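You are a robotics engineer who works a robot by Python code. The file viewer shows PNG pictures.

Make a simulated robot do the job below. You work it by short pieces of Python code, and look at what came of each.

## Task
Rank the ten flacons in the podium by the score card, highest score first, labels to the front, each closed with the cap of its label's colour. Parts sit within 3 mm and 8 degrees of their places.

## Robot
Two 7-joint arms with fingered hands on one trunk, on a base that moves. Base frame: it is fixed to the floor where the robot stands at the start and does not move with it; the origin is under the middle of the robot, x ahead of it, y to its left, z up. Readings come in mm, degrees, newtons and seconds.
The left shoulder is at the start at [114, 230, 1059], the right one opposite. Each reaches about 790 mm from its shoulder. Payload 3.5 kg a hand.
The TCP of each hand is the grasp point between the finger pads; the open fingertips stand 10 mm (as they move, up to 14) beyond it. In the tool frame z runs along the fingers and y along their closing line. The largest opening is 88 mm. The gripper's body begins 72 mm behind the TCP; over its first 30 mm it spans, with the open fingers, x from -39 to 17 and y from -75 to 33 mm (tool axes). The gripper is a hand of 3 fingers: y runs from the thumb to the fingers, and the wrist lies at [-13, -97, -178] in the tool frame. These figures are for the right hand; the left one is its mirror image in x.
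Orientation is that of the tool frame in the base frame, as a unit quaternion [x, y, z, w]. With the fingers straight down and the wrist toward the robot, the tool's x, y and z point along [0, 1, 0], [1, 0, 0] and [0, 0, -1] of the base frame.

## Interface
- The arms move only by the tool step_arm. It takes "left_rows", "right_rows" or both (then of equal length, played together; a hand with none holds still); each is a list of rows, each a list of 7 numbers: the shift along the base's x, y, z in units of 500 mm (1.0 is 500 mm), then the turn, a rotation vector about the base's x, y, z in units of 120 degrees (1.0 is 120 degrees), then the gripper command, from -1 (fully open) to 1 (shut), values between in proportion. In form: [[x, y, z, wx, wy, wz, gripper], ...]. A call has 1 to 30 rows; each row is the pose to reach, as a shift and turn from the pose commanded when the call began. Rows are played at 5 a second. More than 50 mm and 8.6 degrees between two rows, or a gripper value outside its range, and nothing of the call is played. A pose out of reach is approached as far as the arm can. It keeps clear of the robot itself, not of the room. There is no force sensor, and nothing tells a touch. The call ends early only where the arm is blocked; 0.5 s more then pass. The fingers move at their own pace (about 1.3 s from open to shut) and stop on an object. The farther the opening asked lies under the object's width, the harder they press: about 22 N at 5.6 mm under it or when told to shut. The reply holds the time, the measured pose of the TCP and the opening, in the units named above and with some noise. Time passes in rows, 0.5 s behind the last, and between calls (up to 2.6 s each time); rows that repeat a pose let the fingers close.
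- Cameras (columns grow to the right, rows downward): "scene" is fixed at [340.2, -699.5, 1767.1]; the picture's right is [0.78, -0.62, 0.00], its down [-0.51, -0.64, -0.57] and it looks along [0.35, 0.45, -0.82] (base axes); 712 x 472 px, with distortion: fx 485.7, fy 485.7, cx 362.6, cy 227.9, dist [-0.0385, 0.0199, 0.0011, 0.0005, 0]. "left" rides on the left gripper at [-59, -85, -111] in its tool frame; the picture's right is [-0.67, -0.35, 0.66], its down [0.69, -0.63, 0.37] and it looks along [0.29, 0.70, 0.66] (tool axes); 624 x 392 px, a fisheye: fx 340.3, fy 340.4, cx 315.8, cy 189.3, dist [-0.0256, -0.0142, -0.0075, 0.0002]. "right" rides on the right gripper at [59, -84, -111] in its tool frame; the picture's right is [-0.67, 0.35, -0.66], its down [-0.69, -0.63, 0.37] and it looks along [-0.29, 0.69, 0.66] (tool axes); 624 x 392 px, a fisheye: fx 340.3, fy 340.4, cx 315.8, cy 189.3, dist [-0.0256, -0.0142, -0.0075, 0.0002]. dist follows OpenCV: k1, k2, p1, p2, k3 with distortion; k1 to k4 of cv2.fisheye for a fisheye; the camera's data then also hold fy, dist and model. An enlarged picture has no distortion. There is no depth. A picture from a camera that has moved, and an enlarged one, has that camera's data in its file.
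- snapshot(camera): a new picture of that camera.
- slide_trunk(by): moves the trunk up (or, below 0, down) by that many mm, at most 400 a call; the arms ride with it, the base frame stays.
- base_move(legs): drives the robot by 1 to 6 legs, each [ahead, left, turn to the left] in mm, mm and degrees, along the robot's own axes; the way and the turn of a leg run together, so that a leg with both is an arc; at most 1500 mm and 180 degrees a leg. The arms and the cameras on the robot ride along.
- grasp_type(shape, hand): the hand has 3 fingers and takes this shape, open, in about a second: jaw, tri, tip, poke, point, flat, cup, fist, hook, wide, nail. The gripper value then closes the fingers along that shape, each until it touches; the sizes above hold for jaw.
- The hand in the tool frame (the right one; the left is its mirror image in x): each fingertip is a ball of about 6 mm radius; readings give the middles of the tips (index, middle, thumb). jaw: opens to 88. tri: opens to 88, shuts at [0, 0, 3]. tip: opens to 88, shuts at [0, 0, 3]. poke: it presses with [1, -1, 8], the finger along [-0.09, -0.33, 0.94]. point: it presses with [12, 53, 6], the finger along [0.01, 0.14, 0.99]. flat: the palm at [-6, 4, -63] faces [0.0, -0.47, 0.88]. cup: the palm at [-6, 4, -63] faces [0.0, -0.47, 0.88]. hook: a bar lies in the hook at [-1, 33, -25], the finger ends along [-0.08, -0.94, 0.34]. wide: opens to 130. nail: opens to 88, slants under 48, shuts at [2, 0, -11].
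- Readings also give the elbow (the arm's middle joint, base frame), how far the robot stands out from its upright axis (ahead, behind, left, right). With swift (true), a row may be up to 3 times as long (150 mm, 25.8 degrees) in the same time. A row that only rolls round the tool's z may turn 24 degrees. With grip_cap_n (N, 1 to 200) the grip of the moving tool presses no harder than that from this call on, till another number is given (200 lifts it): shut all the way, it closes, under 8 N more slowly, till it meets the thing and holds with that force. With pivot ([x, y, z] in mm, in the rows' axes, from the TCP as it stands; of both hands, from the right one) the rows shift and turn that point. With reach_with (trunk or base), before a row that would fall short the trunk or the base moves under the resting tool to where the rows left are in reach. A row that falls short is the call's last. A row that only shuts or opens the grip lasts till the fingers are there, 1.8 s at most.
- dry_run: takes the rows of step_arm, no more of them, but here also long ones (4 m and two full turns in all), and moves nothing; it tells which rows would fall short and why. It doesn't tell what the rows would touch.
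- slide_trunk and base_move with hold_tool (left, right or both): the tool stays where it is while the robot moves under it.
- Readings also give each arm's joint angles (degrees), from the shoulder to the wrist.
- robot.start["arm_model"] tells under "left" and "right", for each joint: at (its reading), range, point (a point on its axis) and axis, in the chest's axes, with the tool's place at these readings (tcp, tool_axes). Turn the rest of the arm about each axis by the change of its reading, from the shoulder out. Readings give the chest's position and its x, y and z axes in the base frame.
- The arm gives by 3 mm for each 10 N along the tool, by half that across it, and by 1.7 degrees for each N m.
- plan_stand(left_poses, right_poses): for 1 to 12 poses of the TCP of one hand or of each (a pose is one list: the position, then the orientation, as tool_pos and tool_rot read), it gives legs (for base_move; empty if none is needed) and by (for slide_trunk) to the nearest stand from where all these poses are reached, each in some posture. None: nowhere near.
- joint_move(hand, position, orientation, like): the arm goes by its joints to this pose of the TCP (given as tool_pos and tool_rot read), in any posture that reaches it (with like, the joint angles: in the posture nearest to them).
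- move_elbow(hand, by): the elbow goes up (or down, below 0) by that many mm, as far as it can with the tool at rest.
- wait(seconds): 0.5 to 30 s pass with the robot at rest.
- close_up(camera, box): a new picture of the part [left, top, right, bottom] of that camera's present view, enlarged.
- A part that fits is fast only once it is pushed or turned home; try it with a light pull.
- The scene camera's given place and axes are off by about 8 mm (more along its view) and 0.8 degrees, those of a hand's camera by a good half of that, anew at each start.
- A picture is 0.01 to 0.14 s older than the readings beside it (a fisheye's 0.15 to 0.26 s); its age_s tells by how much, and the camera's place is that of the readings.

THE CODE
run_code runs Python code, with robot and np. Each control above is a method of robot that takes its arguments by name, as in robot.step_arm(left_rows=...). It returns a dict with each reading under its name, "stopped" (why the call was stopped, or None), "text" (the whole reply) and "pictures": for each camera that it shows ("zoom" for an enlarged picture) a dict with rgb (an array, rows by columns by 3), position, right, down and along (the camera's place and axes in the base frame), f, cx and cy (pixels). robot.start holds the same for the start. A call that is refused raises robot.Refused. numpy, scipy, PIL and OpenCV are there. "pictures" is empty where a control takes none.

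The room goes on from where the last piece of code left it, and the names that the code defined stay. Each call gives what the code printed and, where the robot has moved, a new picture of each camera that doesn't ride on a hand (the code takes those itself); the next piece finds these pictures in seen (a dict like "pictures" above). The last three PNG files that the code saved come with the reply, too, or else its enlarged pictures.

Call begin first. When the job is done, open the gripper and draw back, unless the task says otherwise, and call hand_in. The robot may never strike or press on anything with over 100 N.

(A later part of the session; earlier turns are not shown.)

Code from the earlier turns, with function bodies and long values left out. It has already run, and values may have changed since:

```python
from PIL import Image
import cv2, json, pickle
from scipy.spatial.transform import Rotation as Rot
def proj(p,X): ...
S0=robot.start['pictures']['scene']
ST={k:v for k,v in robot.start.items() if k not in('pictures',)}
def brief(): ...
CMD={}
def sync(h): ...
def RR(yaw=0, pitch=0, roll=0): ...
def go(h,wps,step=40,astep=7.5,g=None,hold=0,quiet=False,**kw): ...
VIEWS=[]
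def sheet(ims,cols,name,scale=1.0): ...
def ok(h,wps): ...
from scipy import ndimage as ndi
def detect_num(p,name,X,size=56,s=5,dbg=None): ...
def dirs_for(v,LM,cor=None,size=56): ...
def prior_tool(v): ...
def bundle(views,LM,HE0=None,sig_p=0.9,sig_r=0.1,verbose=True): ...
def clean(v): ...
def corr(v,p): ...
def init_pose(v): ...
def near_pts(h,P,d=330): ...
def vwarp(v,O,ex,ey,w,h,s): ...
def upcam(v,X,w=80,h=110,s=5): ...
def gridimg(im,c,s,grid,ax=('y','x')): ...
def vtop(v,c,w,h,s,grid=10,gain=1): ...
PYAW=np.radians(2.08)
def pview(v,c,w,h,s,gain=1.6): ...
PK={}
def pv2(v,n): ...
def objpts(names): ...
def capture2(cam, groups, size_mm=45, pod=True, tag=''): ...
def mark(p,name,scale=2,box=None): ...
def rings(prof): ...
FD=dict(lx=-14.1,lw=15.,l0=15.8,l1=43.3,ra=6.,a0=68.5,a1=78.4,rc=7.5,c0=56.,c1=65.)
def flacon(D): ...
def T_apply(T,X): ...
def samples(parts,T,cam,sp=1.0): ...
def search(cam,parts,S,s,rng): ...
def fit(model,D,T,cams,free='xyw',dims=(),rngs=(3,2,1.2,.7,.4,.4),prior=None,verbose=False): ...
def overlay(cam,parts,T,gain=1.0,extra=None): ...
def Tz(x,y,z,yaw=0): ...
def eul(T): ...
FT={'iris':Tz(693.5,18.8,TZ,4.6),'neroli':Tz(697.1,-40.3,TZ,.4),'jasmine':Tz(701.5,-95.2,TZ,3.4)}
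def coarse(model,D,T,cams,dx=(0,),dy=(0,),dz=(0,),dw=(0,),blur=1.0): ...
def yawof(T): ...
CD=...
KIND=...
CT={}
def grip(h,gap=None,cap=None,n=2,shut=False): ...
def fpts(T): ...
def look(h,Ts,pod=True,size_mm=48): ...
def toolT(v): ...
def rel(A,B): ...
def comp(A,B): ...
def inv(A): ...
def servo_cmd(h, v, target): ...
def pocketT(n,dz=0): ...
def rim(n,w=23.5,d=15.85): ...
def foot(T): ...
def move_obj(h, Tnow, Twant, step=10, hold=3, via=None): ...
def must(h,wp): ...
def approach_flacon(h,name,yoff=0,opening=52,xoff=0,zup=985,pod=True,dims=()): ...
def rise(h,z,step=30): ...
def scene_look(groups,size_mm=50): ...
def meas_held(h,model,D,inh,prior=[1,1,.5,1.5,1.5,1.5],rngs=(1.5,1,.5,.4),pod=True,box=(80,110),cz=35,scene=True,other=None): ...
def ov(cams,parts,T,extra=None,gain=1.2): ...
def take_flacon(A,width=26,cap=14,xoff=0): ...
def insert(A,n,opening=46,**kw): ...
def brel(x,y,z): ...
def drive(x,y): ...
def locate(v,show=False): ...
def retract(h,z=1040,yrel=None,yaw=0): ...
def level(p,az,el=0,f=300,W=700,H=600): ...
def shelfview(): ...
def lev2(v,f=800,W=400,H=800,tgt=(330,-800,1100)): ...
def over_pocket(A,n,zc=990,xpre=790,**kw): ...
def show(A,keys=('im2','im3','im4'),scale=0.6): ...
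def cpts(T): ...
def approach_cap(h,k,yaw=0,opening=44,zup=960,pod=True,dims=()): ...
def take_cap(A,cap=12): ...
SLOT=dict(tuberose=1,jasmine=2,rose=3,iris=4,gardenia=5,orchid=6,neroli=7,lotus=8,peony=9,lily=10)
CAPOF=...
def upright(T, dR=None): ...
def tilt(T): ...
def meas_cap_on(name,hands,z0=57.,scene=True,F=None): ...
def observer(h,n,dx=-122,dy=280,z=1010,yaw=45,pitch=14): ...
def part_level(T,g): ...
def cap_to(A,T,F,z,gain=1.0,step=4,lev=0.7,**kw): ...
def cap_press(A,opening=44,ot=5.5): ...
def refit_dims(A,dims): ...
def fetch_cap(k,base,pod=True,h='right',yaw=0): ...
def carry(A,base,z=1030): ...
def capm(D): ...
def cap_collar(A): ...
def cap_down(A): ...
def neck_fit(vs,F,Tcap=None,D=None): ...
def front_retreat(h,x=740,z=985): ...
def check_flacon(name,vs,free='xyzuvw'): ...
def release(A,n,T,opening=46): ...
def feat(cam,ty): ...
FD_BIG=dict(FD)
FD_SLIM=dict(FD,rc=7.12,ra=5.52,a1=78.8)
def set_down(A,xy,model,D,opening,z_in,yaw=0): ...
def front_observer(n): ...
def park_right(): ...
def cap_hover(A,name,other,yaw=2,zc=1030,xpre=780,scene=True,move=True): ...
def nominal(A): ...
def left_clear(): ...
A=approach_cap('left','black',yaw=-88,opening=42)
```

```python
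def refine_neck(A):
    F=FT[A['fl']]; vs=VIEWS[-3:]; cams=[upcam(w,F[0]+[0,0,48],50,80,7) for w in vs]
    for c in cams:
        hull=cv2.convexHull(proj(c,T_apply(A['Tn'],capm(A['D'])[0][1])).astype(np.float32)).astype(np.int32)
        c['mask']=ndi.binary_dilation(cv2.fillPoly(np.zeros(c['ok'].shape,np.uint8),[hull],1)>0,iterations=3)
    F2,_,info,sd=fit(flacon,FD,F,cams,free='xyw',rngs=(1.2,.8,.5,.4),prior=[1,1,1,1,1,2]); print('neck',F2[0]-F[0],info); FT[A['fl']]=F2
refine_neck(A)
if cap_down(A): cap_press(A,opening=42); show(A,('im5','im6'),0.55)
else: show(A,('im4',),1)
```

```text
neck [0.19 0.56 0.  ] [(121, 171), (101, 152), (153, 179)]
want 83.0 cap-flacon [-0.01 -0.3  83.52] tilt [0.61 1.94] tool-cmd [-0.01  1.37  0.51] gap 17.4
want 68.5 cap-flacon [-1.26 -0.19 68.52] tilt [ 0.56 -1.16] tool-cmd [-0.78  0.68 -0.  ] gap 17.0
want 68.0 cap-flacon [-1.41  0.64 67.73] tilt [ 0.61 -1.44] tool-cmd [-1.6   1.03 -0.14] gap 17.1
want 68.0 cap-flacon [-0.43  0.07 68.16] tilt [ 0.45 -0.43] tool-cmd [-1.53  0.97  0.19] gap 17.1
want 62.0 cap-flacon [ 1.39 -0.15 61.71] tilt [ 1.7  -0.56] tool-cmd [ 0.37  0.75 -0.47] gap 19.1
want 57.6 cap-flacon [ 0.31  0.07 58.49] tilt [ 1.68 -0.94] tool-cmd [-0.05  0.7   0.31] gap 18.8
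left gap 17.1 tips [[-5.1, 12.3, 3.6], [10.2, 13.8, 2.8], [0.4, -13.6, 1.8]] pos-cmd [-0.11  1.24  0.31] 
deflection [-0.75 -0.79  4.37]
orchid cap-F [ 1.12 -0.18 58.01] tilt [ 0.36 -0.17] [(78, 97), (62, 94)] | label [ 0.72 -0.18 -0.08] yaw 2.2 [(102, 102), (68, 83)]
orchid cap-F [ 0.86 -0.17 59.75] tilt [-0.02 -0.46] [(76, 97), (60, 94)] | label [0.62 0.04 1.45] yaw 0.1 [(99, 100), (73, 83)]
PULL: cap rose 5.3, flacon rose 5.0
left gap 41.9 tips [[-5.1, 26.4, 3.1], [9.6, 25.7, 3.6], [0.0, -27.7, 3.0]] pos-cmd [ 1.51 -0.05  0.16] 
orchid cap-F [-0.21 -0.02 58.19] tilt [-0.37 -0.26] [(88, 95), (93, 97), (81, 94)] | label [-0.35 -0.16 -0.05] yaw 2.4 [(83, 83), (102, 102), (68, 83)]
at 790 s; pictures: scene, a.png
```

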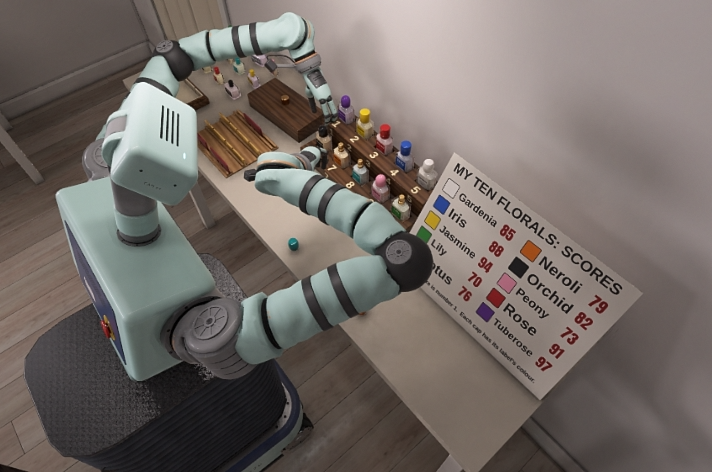

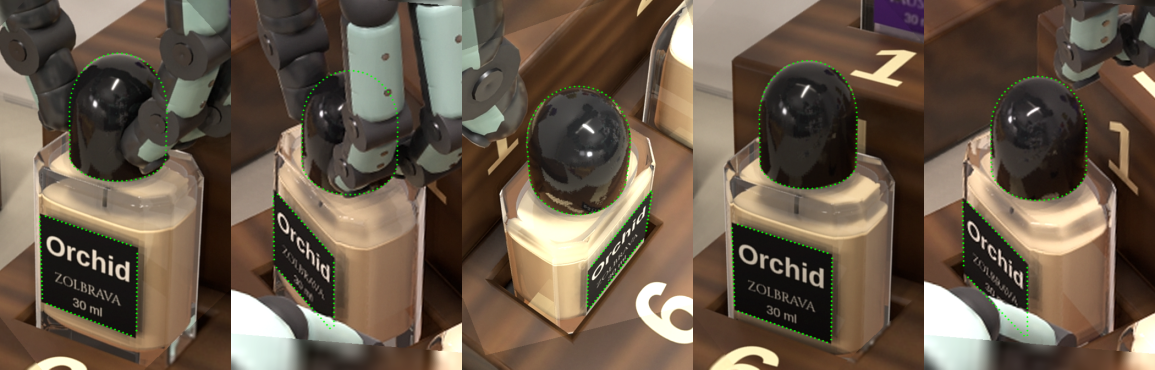

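```python
LABGAIN=1.0
wp=[([715,-150,990],RR(15,5)),([720,-300,1000],RR(10,0))]; must('right',wp); go('right',wp,quiet=True); park_right()
left_clear(); wp=[([715,0,990],RR(-88))]; must('left',wp); go('left',wp,quiet=True)
drive(135,-102)
A=approach_cap('left','teal',yaw=-88,opening=42); print(ST['left_elbow'])
take_cap(A); A['inh']=(np.array([2.7,-.35,14]),A['Rg'].inv()); rise('left',970)
drive(230,-102)
FD.update(FD_SLIM)
cap_hover(A,'lotus','right',yaw=-88,zc=960,xpre=760); print(ST['left_elbow']); refine_neck(A); show(A,('im','im3'),0.8)
```

```text
base [ 135.1 -101.2   -0.2] meas-cmd [array([ 1.38, -4.25,  0.3 ]), array([ 1.67, -2.44,  0.2 ])]
left at [ 595.8 -104.4  858. ] err [-0.98  0.07  0.3 ] rot err [0.11 0.12 0.18] gap 42.0 j [99.6, 54.2, -77.0, 112.8, 113.0, -55.8, 4.6]
teal [ 598.26 -103.03  799.7 ] [(84, 96)] vs survey [-0.52  1.37  0.  ] {}
[527.5, 270.3, 1064.9]
left gap 33.7 tips [[-4.7, 22.9, 3.9], [10.0, 22.7, 2.7], [-0.5, -21.3, 1.7]] pos-cmd [1.03 0.76 1.78] 
left gap 18.1 tips [[-5.7, 13.3, 2.7], [9.1, 14.4, 2.6], [-0.4, -14.5, 2.2]] pos-cmd [1.23 0.56 1.38] 
  held at [ 599.72 -103.28  825.92] rot [-0.6  -3.46 -0.26] [(66, 100)] shift in hand [ 1.8   0.28 -0.97]
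in hand [ 3.8  -0.23 14.98] gap 17.8
base [229.3 -98.2  -0.5] meas-cmd [array([0.95, 0.48, 0.6 ]), array([ 3.11,  0.22, -1.5 ])]
left at [833.3 -57.9 923.2] err [-2.23 -0.16  0.35] rot err [-0.11 -0.12  0.18] gap 17.7 j [104.3, 49.3, -71.1, 75.8, 141.0, -77.8, -20.5]
right at [ 697.7 -227.7  966.7] err [-0.43 -0.3   1.7 ] rot err [-0.13 -0.24  0.01] gap 40.3 j [97.1, 83.9, -61.5, 143.0, 81.6, -74.0, 88.1]
  held at [838.   -56.55 907.12] rot [ 0.14 -1.41  0.13] [(66, 100), (47, 94), (64, 99)] shift in hand [ 1.53 -0.8  -1.38]
cap-flacon [-0.22  0.75 85.27] [-1.41 -0.14]
in hand [ 4.19  0.51 15.38]
[630.0, 237.3, 1079.8]
neck [0.13 0.4  0.  ] [(127, 167), (68, 145), (144, 175)]
at 816 s; pictures: scene, a.png
```

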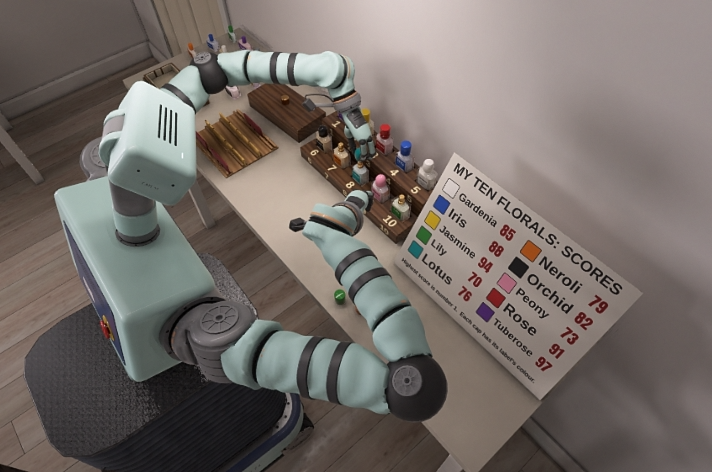

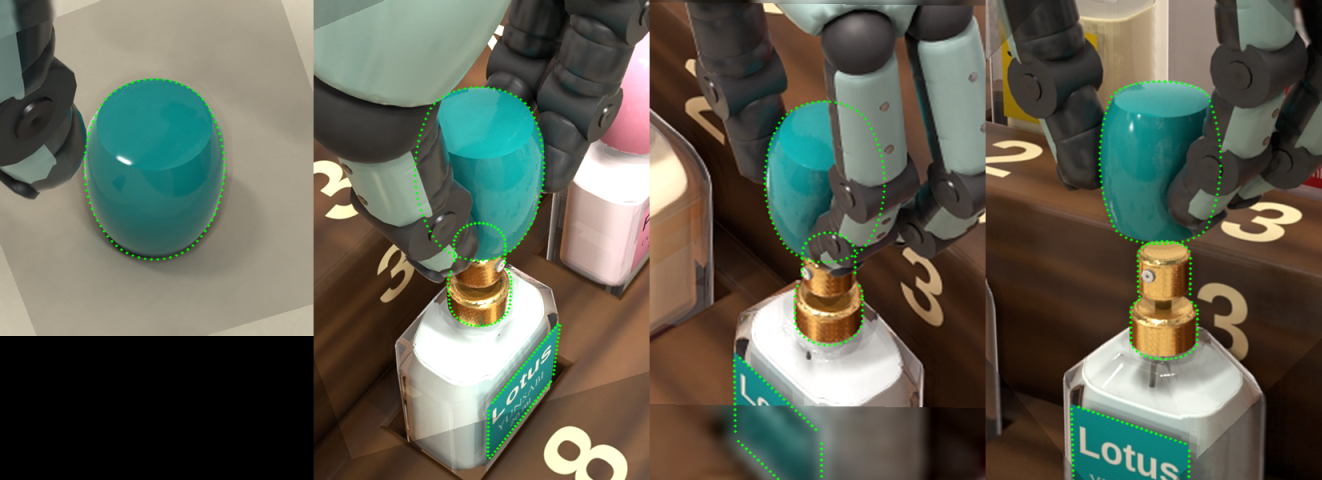

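```python
if cap_down(A): cap_press(A,opening=42); show(A,('im5','im6'),0.55)
else: show(A,('im4',),1)
FD.update(FD_BIG)
```

```text
want 83.0 cap-flacon [-0.45 -0.55 83.67] tilt [ 0.31 -0.74] tool-cmd [-2.08  0.85 -0.06] gap 17.0
want 68.5 cap-flacon [-0.24  0.71 68.9 ] tilt [ 0.32 -1.18] tool-cmd [-2.12  1.59  0.56] gap 17.0
want 68.0 cap-flacon [-0.3   0.05 68.28] tilt [ 0.39 -1.23] tool-cmd [-2.25  1.34  0.61] gap 17.0
want 62.0 cap-flacon [ 0.63  0.33 61.71] tilt [-0.47 -1.05] tool-cmd [-1.58  1.56  0.57] gap 17.0
want 57.6 cap-flacon [ 0.28  0.27 57.93] tilt [-0.64 -1.05] tool-cmd [-1.76  1.71  1.01] gap 17.0
left gap 16.8 tips [[-4.8, 13.0, 2.9], [8.9, 14.9, 2.6], [-0.8, -13.7, 2.3]] pos-cmd [-1.46  1.41  0.45] 
deflection [ 0.03 -0.39  3.5 ]
lotus cap-F [ 0.35 -0.37 57.68] tilt [-0.59 -0.59] [(75, 99), (48, 94)] | label [ 0.32 -0.21 -0.25] yaw 1.0 [(100, 100), (83, 83)]
lotus cap-F [ 0.88 -0.3  59.37] tilt [-0.66 -0.7 ] [(68, 99), (49, 94)] | label [ 0.22 -0.2   1.83] yaw 1.0 [(101, 102), (79, 82)]
PULL: cap rose 5.0, flacon rose 5.3
left gap 40.4 tips [[-5.1, 26.5, 3.1], [9.2, 27.1, 4.1], [0.2, -27.3, 2.8]] pos-cmd [-0.12  0.68  0.42] 
lotus cap-F [ 0.65  0.6  57.47] tilt [-1.07 -0.19] [(73, 95), (79, 99), (73, 94)] | label [ 0.32  0.43 -0.2 ] yaw -0.7 [(84, 84), (100, 100), (83, 83)]
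at 832 s; pictures: scene, a.png
```

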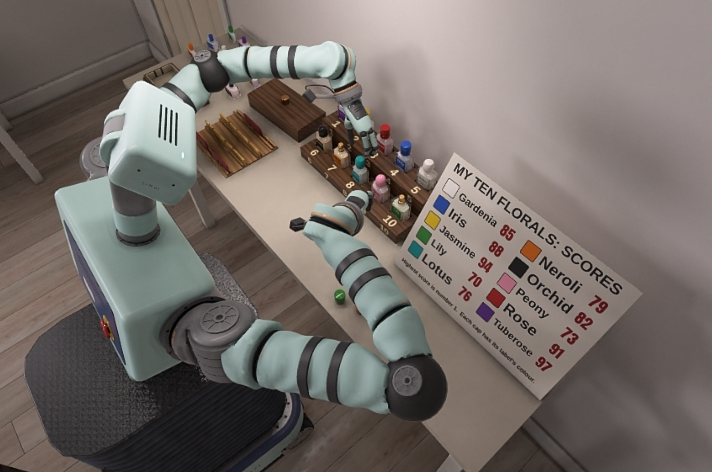

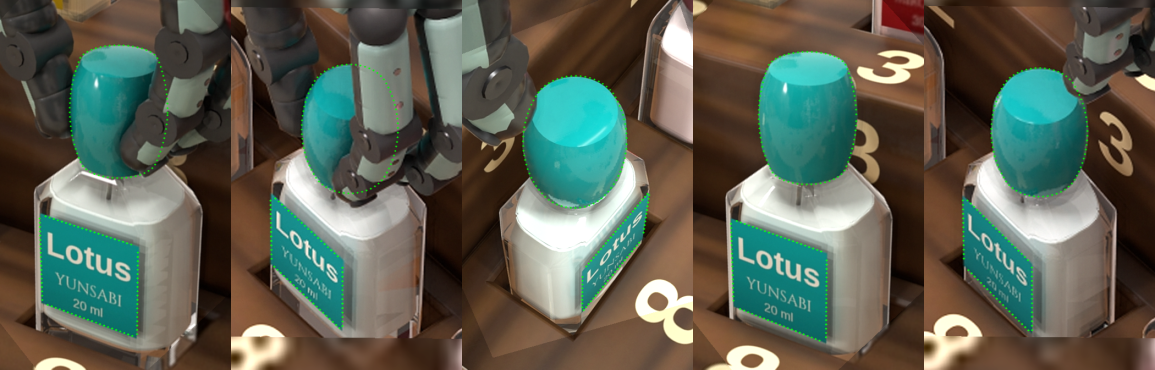

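```python
park_right(); left_clear(); wp=[([720,-100,990],RR(-60))]; must('left',wp); go('left',wp,quiet=True)
drive(125,-135); print(ST['right_elbow'])
for yw in (-20,-28):
    if ok('left',[([600,-200,980],RR(yw)),([601,-284,960],RR(yw)),([601,-284,811],RR(yw))]): break
else: raise RuntimeError('no yaw')
go('left',[([610,-200,980],RR(yw))],quiet=True)
A=approach_cap('left','green',yaw=yw,opening=40); print(ST['left_elbow']); show(A,('im',),0.8)
```

```text
base [ 132.4 -139.    -0.1] meas-cmd [array([-6.6 ,  0.87,  0.2 ]), array([-8.22,  0.04,  1.9 ])]
[235.3, -655.3, 1155.8]
left at [ 598.3 -284.1  856.3] err [-2.33  1.48 -1.4 ] rot err [-0.16  0.03 -0.2 ] gap 39.6 j [133.2, 19.2, -102.3, 99.9, 89.0, -68.5, 119.8]
green [ 600.44 -283.43  799.7 ] [(93, 107)] vs survey [-0.88  0.27  0.  ] {}
[513.7, 14.5, 1175.2]
at 844 s; pictures: scene, a.png
```

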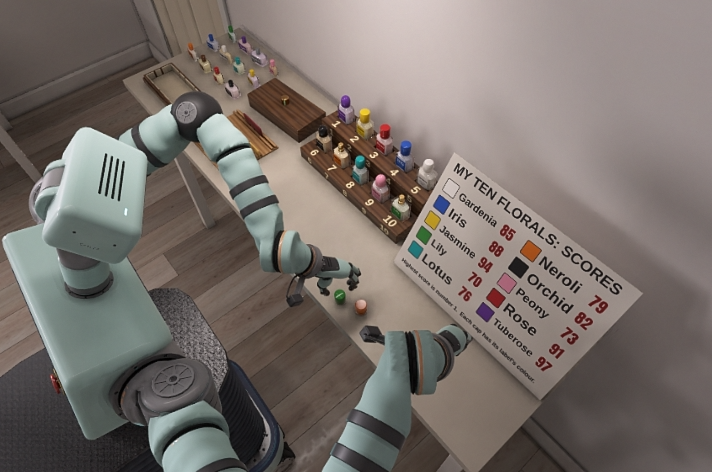

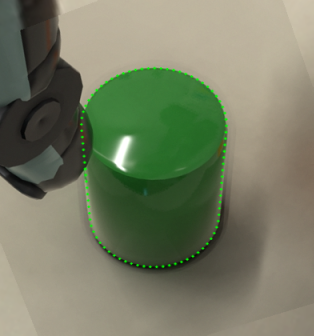

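```python
take_cap(A); A['inh']=(np.array([2.7,-.35,14]),A['Rg'].inv()); rise('left',960)
wp=[(brel(500,-70,980),RR(-88))]; must('left',wp); go('left',wp); print(ST['left_elbow'])
drive(230,-125)
cap_hover(A,'lily','right',yaw=-88,zc=960,xpre=760); print(ST['left_elbow']); refine_neck(A); show(A,('im2','im3'),0.8)
```

```text
left gap 31.0 tips [[-5.0, 21.8, 2.7], [9.0, 22.2, 3.1], [-0.1, -20.6, 1.8]] pos-cmd [-0.82  0.61  0.35] 
left gap 18.4 tips [[-4.9, 15.1, 3.1], [10.5, 15.4, 2.9], [0.3, -15.6, 1.8]] pos-cmd [-0.82  0.61  0.25] 
  held at [ 603.05 -283.06  825.17] rot [ 2.57  0.68 -0.14] [(76, 110)] shift in hand [0.6  0.62 0.24]
in hand [ 2.79  0.35 13.76] gap 17.4
left at [ 630.6 -210.3  979.7] err [-1.8 -1.3 -0.3] rot err [-0.11 -0.   -0.17] gap 17.3 j [112.1, 41.9, -69.1, 91.2, 130.5, -72.0, 5.3]
[539.0, 155.8, 1115.6]
base [ 228.7 -123.5   -0.3] meas-cmd [array([-0.05,  0.64,  0.6 ]), array([ 4.56, -0.85, -0.4 ])]
left at [ 842.5 -205.4  921.3] err [ 2.09  0.03 -1.31] rot err [-0.11 -0.    0.29] gap 17.7 j [106.5, 25.9, -66.0, 55.0, 132.9, -80.1, -16.7]
right at [ 703.4 -373.6  966.2] err [-0.11  1.8   1.2 ] rot err [ 0.01 -0.21  0.19] gap 40.3 j [88.8, 111.4, -63.3, 138.2, 91.6, -44.0, 49.2]
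  (few numerals: ['T9', 'T10'])
  held at [ 844.76 -204.73  907.71] rot [  1.94   0.32 -67.78] [(55, 111), (60, 102), (72, 107)] shift in hand [ 0.23 -0.68  0.2 ]
cap-flacon [ 1.66  0.26 86.1 ] [-0.77 -1.69]
in hand [ 2.91  0.34 13.8 ]
[648.6, 96.1, 1069.4]
neck [0.08 0.15 0.  ] [(137, 171), (100, 150), (145, 179)]
at 860 s; pictures: scene, a.png
```

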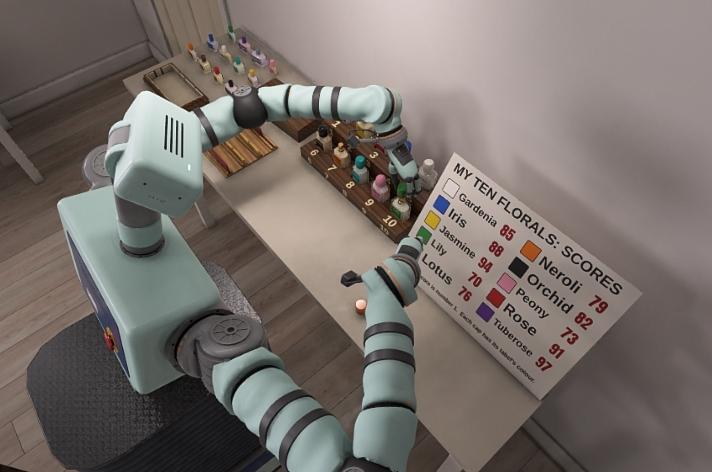

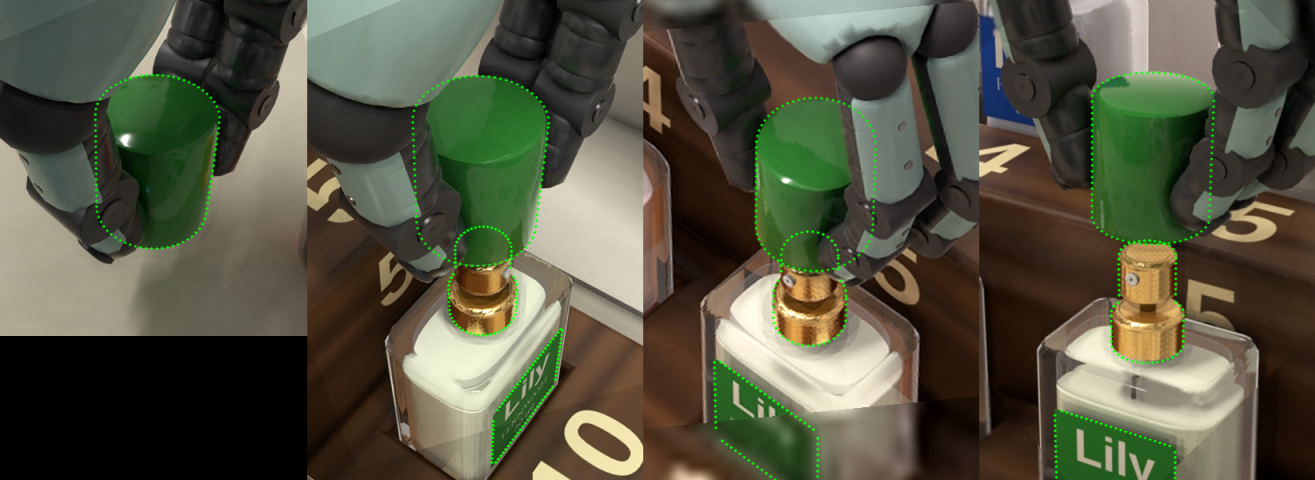

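```python
if cap_down(A): cap_press(A,opening=42); show(A,('im5','im6'),0.55)
else: show(A,('im4',),1)
```

```text
want 83.0 cap-flacon [-0.16 -0.34 83.33] tilt [-1.24 -1.33] tool-cmd [ 0.83  0.08 -1.06] gap 17.7
want 68.5 cap-flacon [ 0.11  0.36 67.89] tilt [-0.74 -0.87] tool-cmd [ 1.06  0.45 -1.77] gap 17.7
want 62.0 cap-flacon [-0.52  0.4  61.96] tilt [-0.34 -0.37] tool-cmd [ 0.5   0.7  -1.86] gap 17.8
want 57.6 cap-flacon [ 0.06  0.08 58.66] tilt [-1.41  1.63] tool-cmd [ 0.94  0.1  -1.15] gap 18.2
left gap 16.3 tips [[-5.5, 14.6, 3.3], [9.8, 14.1, 2.5], [-1.1, -15.3, 1.9]] pos-cmd [ 1.6  -0.67 -1.43] 
  (few numerals: ['T9'])
deflection [-0.54  0.27  4.07]
lily cap-F [-0.52 -0.44 58.21] tilt [-1.03 -0.49] [(80, 108), (64, 102)] | label [-0.68 -0.79  0.05] yaw 2.2 [(102, 102), (84, 84)]
lily cap-F [ 0.    0.05 58.08] tilt [-1.18 -0.06] [(81, 108), (62, 102)] | label [-0.05 -0.6  -0.05] yaw 1.2 [(101, 101), (82, 82)]
PULL: cap rose 3.7, flacon rose 3.4
left gap 40.1 tips [[-4.7, 27.5, 4.6], [9.4, 26.4, 3.5], [1.3, -28.4, 2.6]] pos-cmd [ 1.65  0.63 -1.45] 
  (few numerals: ['T9', 'T10'])
lily cap-F [ 0.56 -0.37 57.87] tilt [ 0.27 -0.22] [(81, 107), (80, 108), (79, 103)] | label [ 0.48 -0.61 -0.15] yaw -1.0 [(84, 85), (99, 99), (83, 83)]
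at 875 s; pictures: scene, a.png
```

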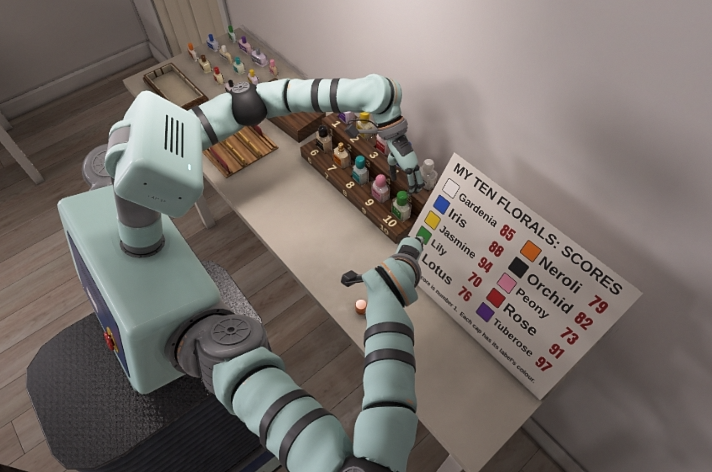

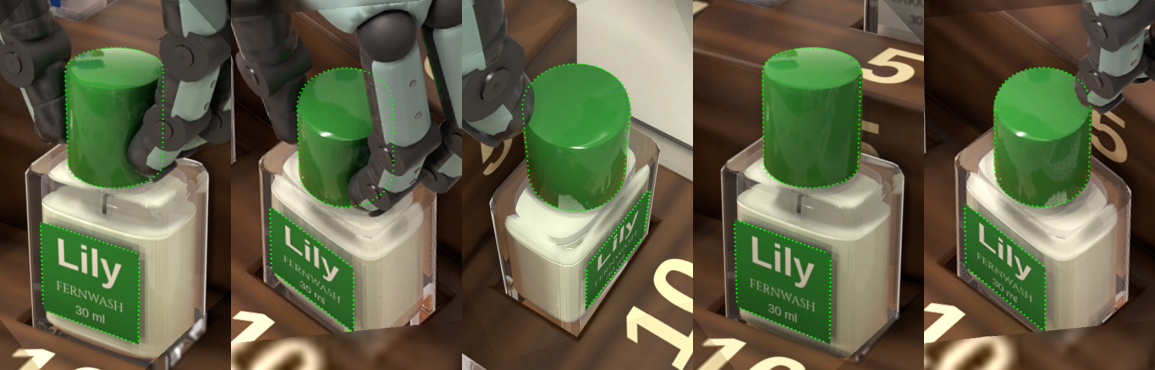

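```python
park_right(); left_clear(); wp=[([720,-170,990],RR(-80))]; must('left',wp); go('left',wp,quiet=True)
drive(140,-135); print(ST['right_elbow'])
A=approach_cap('left','orange',yaw=-80,opening=42,pod=False); print(ST['left_elbow'])
if np.linalg.norm(A['T'][0]-CT['orange'][0])<5:
    take_cap(A); A['inh']=(np.array([2.7,-.35,14]),A['Rg'].inv()); rise('left',960)
    wp=[(brel(500,-20,980),RR(-88))]; must('left',wp); go('left',wp); print(ST['left_elbow'])
    drive(230,-102)
    cap_hover(A,'neroli','right',yaw=-88,zc=960,xpre=760); print(ST['left_elbow']); refine_neck(A)
show(A,('im','im3'),0.8)
```

```text
base [ 140.7 -136.9    0. ] meas-cmd [array([-1.34, -0.67, -0.5 ]), array([-1.69,  1.68, -1.2 ])]
[249.4, -652.2, 1150.1]
left at [ 621.6 -333.7  857.4] err [ 1.21 -1.53 -0.3 ] rot err [ 0.    0.   -0.02] gap 40.1 j [109.0, 18.8, -80.0, 80.4, 105.0, -55.0, 20.1]
orange [ 621.85 -331.27  799.7 ] [(91, 106)] vs survey [-0.51  0.55  0.  ] {}
[552.0, 45.5, 1067.0]
left gap 33.1 tips [[-4.7, 21.9, 2.6], [8.7, 22.3, 3.0], [-0.2, -21.3, 2.2]] pos-cmd [ 2.01 -1.39  0.5 ] 
left gap 19.1 tips [[-4.9, 14.4, 3.1], [8.5, 14.2, 3.4], [0.3, -16.6, 1.1]] pos-cmd [ 2.01 -1.39  0.5 ] 
  held at [ 621.02 -331.87  825.22] rot [-2.52 -2.58  0.09] [(84, 109)] shift in hand [ 0.41  0.08 -0.13]
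in hand [ 2.42 -0.01 14.13] gap 18.3
left at [ 642.8 -158.5  981.3] err [ 2.1 -1.6  1.3] rot err [0.23 0.   0.06] gap 18.5 j [108.3, 49.3, -66.1, 96.5, 132.4, -75.2, 4.0]
[536.8, 196.4, 1109.1]
base [ 227.9 -102.1    0. ] meas-cmd [array([ 3.2, -2.9, -1.3]), array([-0.2, -2. ,  0.7])]
left at [831.4  16.9 926.8] err [-0.95  0.66  3.83] rot err [ 0.11  0.   -0.05] gap 18.5 j [96.0, 56.3, -62.1, 77.3, 142.2, -86.6, -22.7]
right at [ 695.6 -154.7  966.9] err [ 0.16 -1.3   1.9 ] rot err [0.04 0.06 0.11] gap 40.3 j [104.5, 65.8, -65.2, 138.6, 82.7, -88.2, 102.8]
  held at [834.21  18.16 910.53] rot [ 0.77  0.26 -8.01] [(74, 111), (60, 104), (83, 107)] shift in hand [-0.24 -0.1  -0.55]
cap-flacon [-0.82  1.47 88.56] [ 0.21 -0.78]
in hand [ 2.46 -0.25 14.55]
[608.6, 280.1, 1064.3]
neck [0.07 0.51 0.  ] [(130, 170), (68, 152), (159, 179)]
at 903 s; pictures: scene, a.png
```

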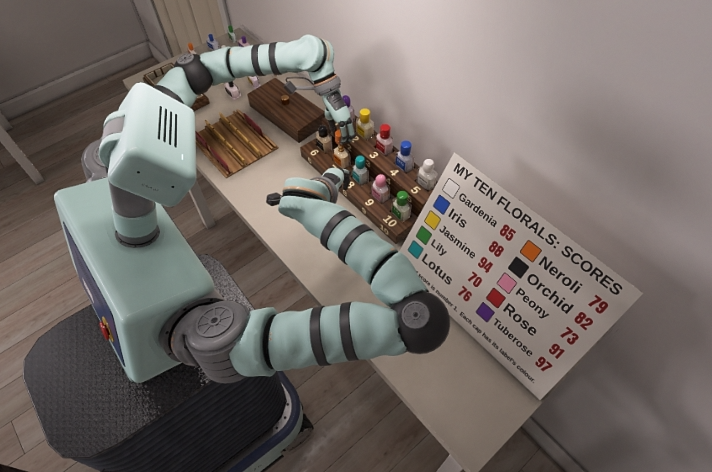

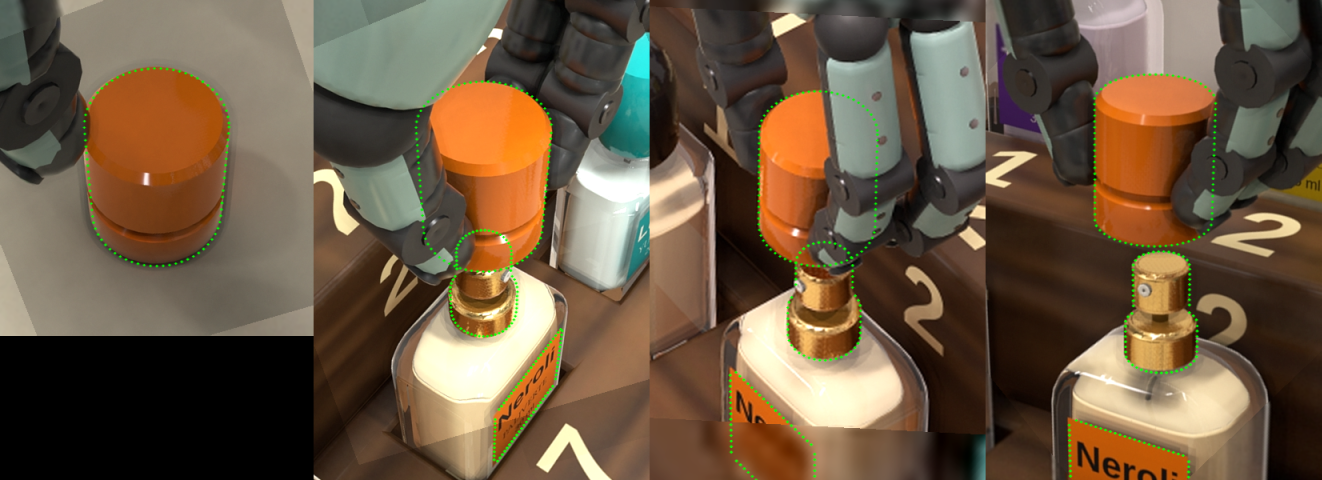

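```python
if cap_down(A): cap_press(A,opening=42); show(A,('im5','im6'),0.55)
else: show(A,('im4',),1)
```

```text
want 83.0 cap-flacon [-0.14  0.33 82.25] tilt [0.01 2.8 ] tool-cmd [-0.55  2.22  1.6 ] gap 18.7
want 83.0 cap-flacon [ 0.45 -0.32 82.38] tilt [ 0.74 -0.83] tool-cmd [0.19 1.08 0.87] gap 18.7
want 68.5 cap-flacon [-1.06  0.03 68.93] tilt [ 0.8 -1.5] tool-cmd [-0.82  0.86  1.15] gap 18.4
want 68.0 cap-flacon [-0.8  -0.1  67.64] tilt [ 1.44 -0.61] tool-cmd [-0.87  1.2   1.09] gap 18.4
want 68.0 cap-flacon [-0.52 -0.81 67.51] tilt [0.68 0.07] tool-cmd [-1.    0.41  0.44] gap 18.4
want 68.0 cap-flacon [-0.22 -0.16 68.51] tilt [0.38 0.27] tool-cmd [-0.98  0.57  0.95] gap 18.3
want 62.0 cap-flacon [ 1.69 -0.41 61.39] tilt [-1.04  1.96] tool-cmd [0.26 0.53 0.54] gap 16.9
want 57.6 cap-flacon [ 1.17 -0.14 58.07] tilt [-0.32  0.16] tool-cmd [-0.23  0.74  1.08] gap 17.0
left gap 15.4 tips [[-7.4, 13.2, 2.9], [9.3, 14.5, 3.6], [0.3, -15.8, 1.8]] pos-cmd [ 0.17 -0.17  1.44] 
deflection [-0.89 -0.54  4.52]
neroli cap-F [ 0.71 -1.19 58.02] tilt [0.21 0.43] [(77, 108), (58, 104)] | label [ 0.55 -0.96 -0.  ] yaw 3.7 [(102, 102), (84, 84)]
neroli cap-F [ 1.43 -1.4  58.77] tilt [ 0.89 -0.46] [(72, 108), (57, 104)] | label [ 0.9  -0.83  1.  ] yaw 4.0 [(85, 102), (76, 84)]
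PULL: cap rose 4.4, flacon rose 4.5
left gap 40.7 tips [[-5.8, 25.8, 2.2], [9.0, 27.1, 2.9], [-0.2, -27.4, 2.9]] pos-cmd [ 0.26 -0.14  1.91] 
neroli cap-F [ 0.47  0.58 57.85] tilt [-0.66 -0.04] [(87, 106), (86, 108), (85, 104)] | label [ 0.44  0.55 -0.24] yaw 5.1 [(84, 84), (101, 101), (85, 85)]
at 922 s; pictures: scene, a.png
```

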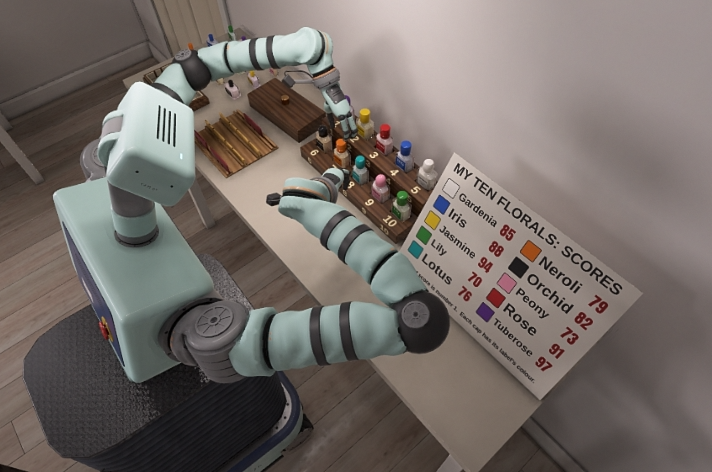

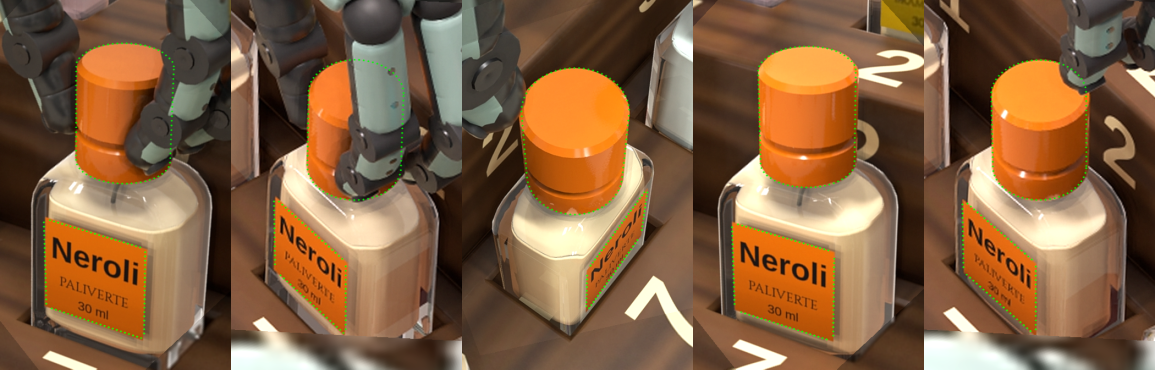

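```python
left_clear(); wp=[(brel(470,230,1060),RR(-55))]; must('left',wp); go('left',wp,quiet=True)
wp=[([700,-260,1010],RR(28,14))]; must('right',wp); go('right',wp,hold=3)
names=list(SLOT)
def fullpts(k): return T_apply(pocketT(SLOT[k],-13.7),np.array([[0,0,12.],[0,0,86]]))
vr=look('right',[fullpts(k) for k in names],size_mm=44); w=scene_look([fullpts(k) for k in names],44)
ims=[]; lab=lambda D:[flacon(D)[0]]
for k in names:
    n=SLOT[k]; F=pocketT(n,-13.7); D=CD[KIND[CAPOF[k]]]; CHROMA=(k=='peony'); LABGAIN=2. if k in('gardenia','orchid') else 1.
    cams=[upcam(x,F[0]+[0,0,50],58,92,6) for x in (vr,w)]
    F0=(np.r_[FT[k][0][:2],F[0][2]],FT[k][1])
    F2,_,i2,_=fit(lab,FD,F0,cams,free='xyzw',rngs=(1.2,.8,.5,.4),prior=[2,2,2,1,1,3])
    T,_,i1,_=fit(capm,D,(F0[0]+[0,0,57.9],Rot.identity()),cams,free='xyzuv',rngs=(1.5,1,.5,.4),prior=[2,2,3,2,2,1])
    print(n,k,'off',F2[0]-F[0],'yaw %.1f'%(yawof(F2)-np.degrees(PYAW)),i2,'| cap',CAPOF[k],T[0]-F2[0],tilt(T),i1)
    ims.append(overlay(dict(cams[1],rgb=overlay(cams[1],lab(FD),F2)),capm(D),T,1.15))
CHROMA=False; LABGAIN=1.
sheet(ims,5,'a.png',0.7)
u=upcam(vr,(PK[3]+PK[8])/2+[0,0,30],420,230,3); Image.fromarray(np.clip(u['rgb']*1.2,0,255).astype(np.uint8)).save('b.png')
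```

```text
right at [ 701.3 -260.1 1011.8] err [ 1.3 -0.1  1.8] rot err [-0.04  0.02 -0.23] gap 40.3 j [98.1, 91.9, -55.1, 138.4, 95.2, -69.6, 73.7]
1 tuberose off [ 0.11  0.17 -0.08] yaw -1.6 [(92, 92), (85, 85)] | cap purple [ 0.28  0.28 58.06] [-0.52 -0.38] [(95, 96), (88, 94)]
2 jasmine off [-0.24 -1.39 -0.02] yaw -0.2 [(98, 98), (86, 86)] | cap yellow [ 0.01  0.18 58.16] [ 0.03 -0.74] [(104, 106), (96, 105)]
3 rose off [ 0.88 -0.76 -0.14] yaw 1.0 [(104, 104), (87, 87)] | cap red [-0.19  0.03 57.99] [0.85 0.15] [(105, 107), (96, 104)]
4 iris off [-0.11  0.04 -0.08] yaw 1.3 [(107, 108), (87, 87)] | cap blue [ 0.16  0.2  58.15] [-0.53 -0.84] [(107, 107), (101, 104)]
5 gardenia off [ 0.81  0.57 -0.19] yaw 2.1 [(67, 110), (84, 87)] | cap white [ 0.02 -0.3  57.8 ] [-0.42  0.1 ] [(54, 99), (76, 94)]
6 orchid off [-0.38 -0.43  0.05] yaw 0.3 [(89, 89), (83, 83)] | cap black [ 0.44  0.59 58.02] [-0.82 -0.63] [(82, 96), (82, 94)]
7 neroli off [0.23 0.12 0.12] yaw 3.0 [(94, 94), (84, 84)] | cap orange [ 0.04  0.12 57.92] [0.31 0.53] [(102, 107), (82, 104)]
8 lotus off [0.07 0.05 0.16] yaw -3.0 [(96, 96), (83, 83)] | cap teal [ 0.11  0.14 57.74] [-0.35 -0.15] [(86, 99), (77, 94)]
9 peony off [-2.65 -2.19  3.03] yaw -0.2 [(99, 99), (2, 84)] | cap pink [ 2.82  1.34 55.44] [0.99 0.84] [(76, 96), (63, 93)]
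10 lily off [ 0.28 -0.73  0.11] yaw -3.1 [(101, 101), (83, 83)] | cap green [ 0.05  0.01 58.24] [0.11 0.07] [(74, 108), (84, 103)]
at 926 s; pictures: scene, a.png, b.png
```

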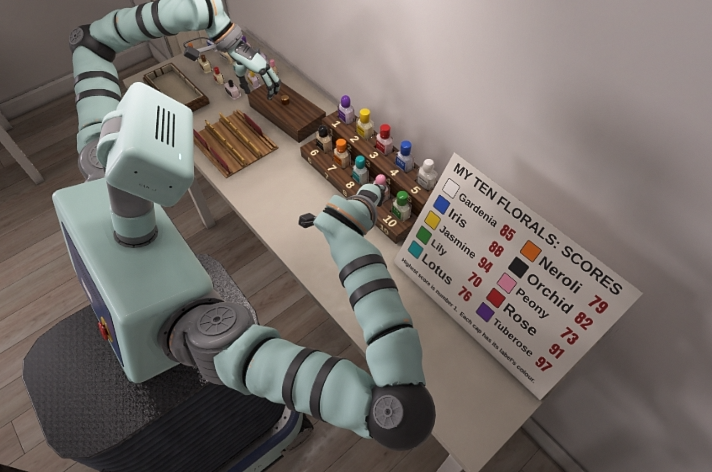

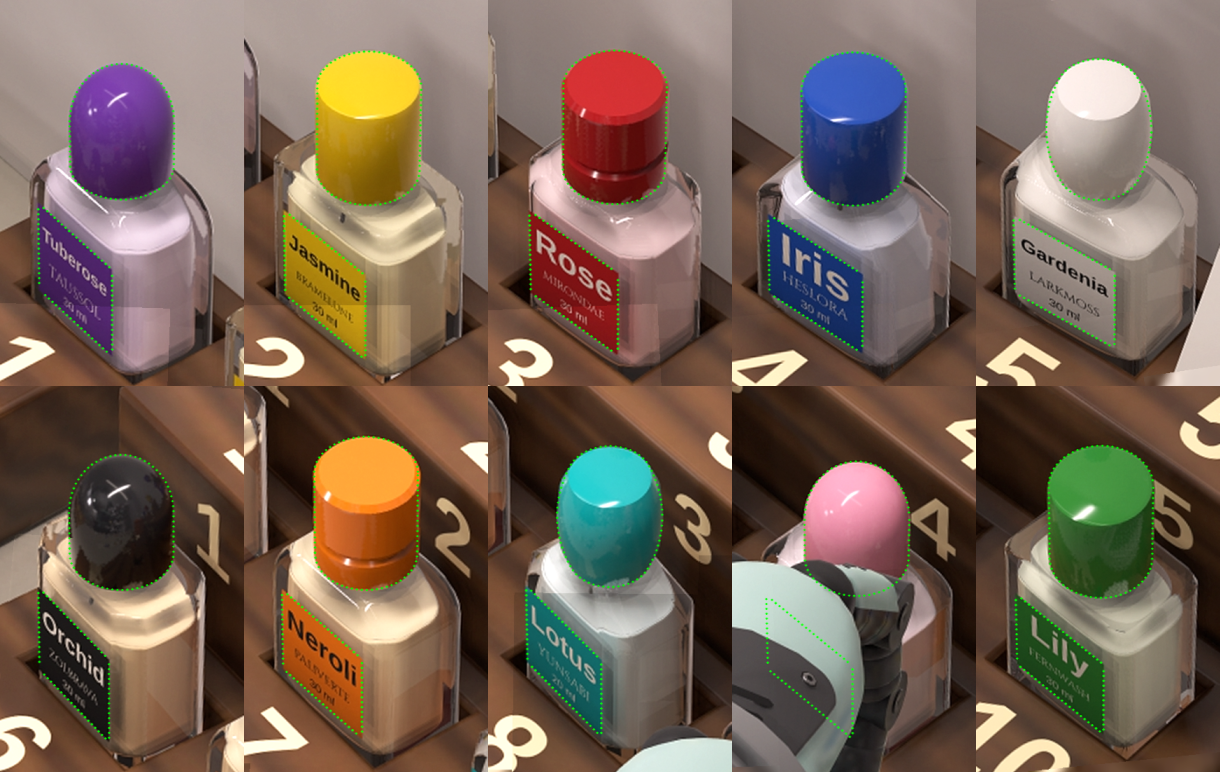

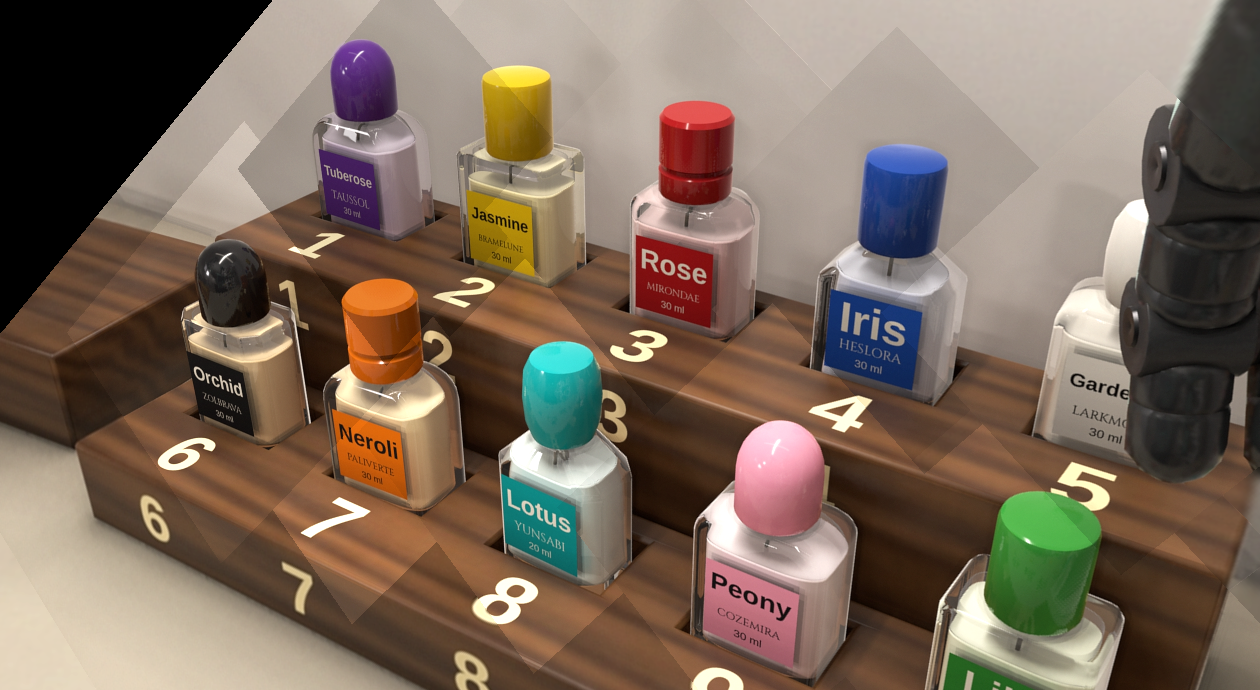

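```python
wp=[(brel(480,-330,1080),RR(5))]; must('right',wp); go('right',wp,g=-1.,quiet=True)
wp=[(brel(470,230,1100),RR(-30))]; must('left',wp); go('left',wp,g=-1.,quiet=True)
drive(0,0)
k='peony'; w=scene_look([fullpts(k)],50); F=pocketT(9,-13.7); CHROMA=True; D=CD['dome']
cams=[upcam(x,F[0]+[0,0,50],58,92,6) for x in (vr,w)]
F2,_,i2,_=fit(lab,FD,F,cams,free='xyzw',rngs=(1.5,1.2,.8,.5,.4),prior=[2,2,2,1,1,3])
T,_,i1,_=fit(capm,D,(F[0]+[0,0,57.9],Rot.identity()),cams,free='xyzuv',rngs=(1.5,1,.5,.4),prior=[2,2,3,2,2,1]); CHROMA=False
print('peony off',F2[0]-F[0],'yaw %.1f'%(yawof(F2)-np.degrees(PYAW)),i2,'cap',T[0]-F2[0],tilt(T),i1)
Sn=robot.snapshot(camera='scene')['pictures']['scene']
a=cv2.resize(S0['rgb'][10:260,130:470],None,fx=2,fy=2,interpolation=cv2.INTER_CUBIC); b=cv2.resize(Sn['rgb'][10:260,130:470],None,fx=2,fy=2,interpolation=cv2.INTER_CUBIC)
sheet([a,b],2,'a.png'); brief()
```

```text
base [12.2  1.5  0.1] meas-cmd [array([-2.2 , -0.22,  1.8 ]), array([-3.68,  0.16,  1.9 ])]
peony off [ 0.15 -0.59  0.3 ] yaw 0.6 [(97, 100), (86, 86)] cap [ 0.11 -0.24 58.06] [1.22 0.99] [(86, 97), (78, 93)]
left [ 479.6  232.1 1101.8] rot vs down [  0.25   0.08 -30.  ] gap 82.0 j [114.1, 94.9, -57.7, 116.5, 135.6, -93.2, 53.1] elb [232.5, 496.6, 1165.1]
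right [ 489.1 -327.5 1081.9] rot vs down [-0.16  0.    4.94] gap 81.4 j [103.2, 105.6, -53.2, 116.7, 127.5, -95.9, 65.5] elb [180.0, -509.4, 1152.4]
t 933.0 base [12.2, 1.5, 0.1] chest [65.5, 2.4, 1044.3] trunk [-129.0, 325.0] out [545.0, 247.0, 561.0, 585.0]
at 934 s; pictures: scene, a.png
```

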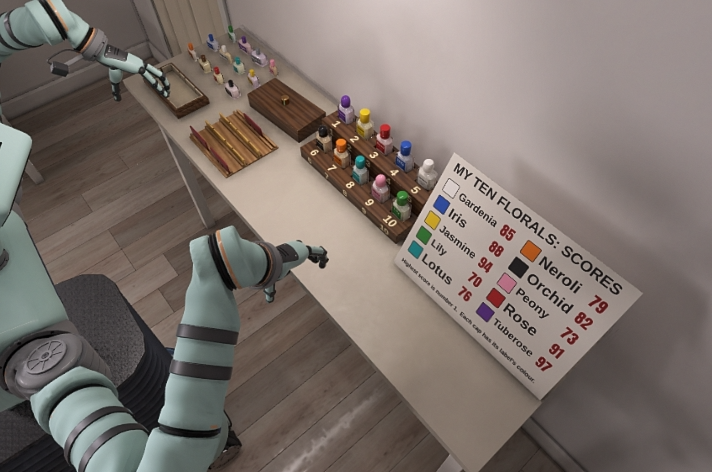

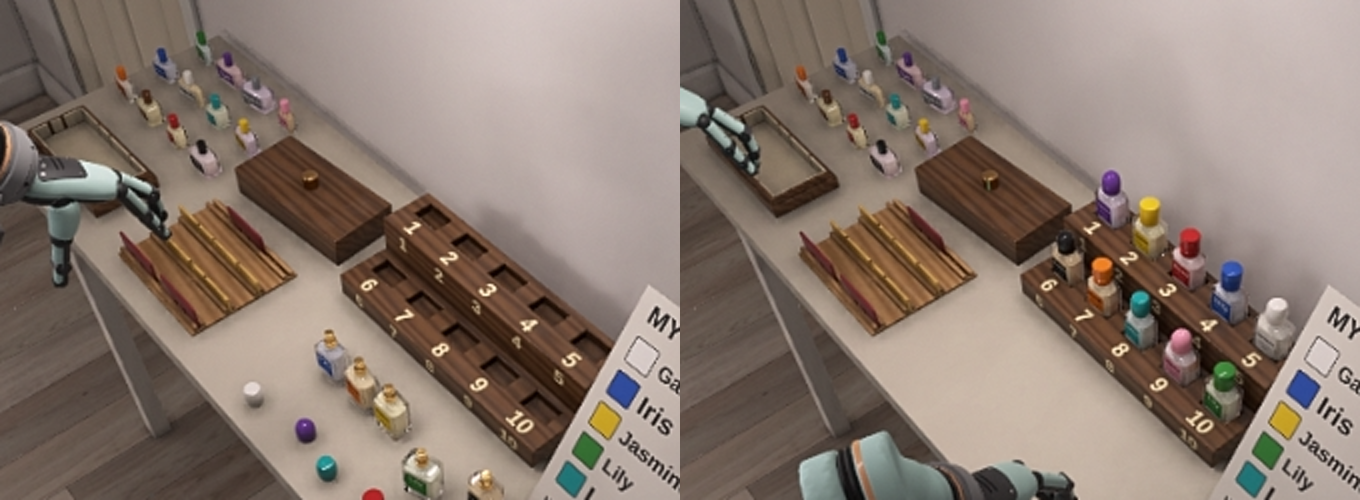

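Request:
hand_in()

```text
Handed in.
```

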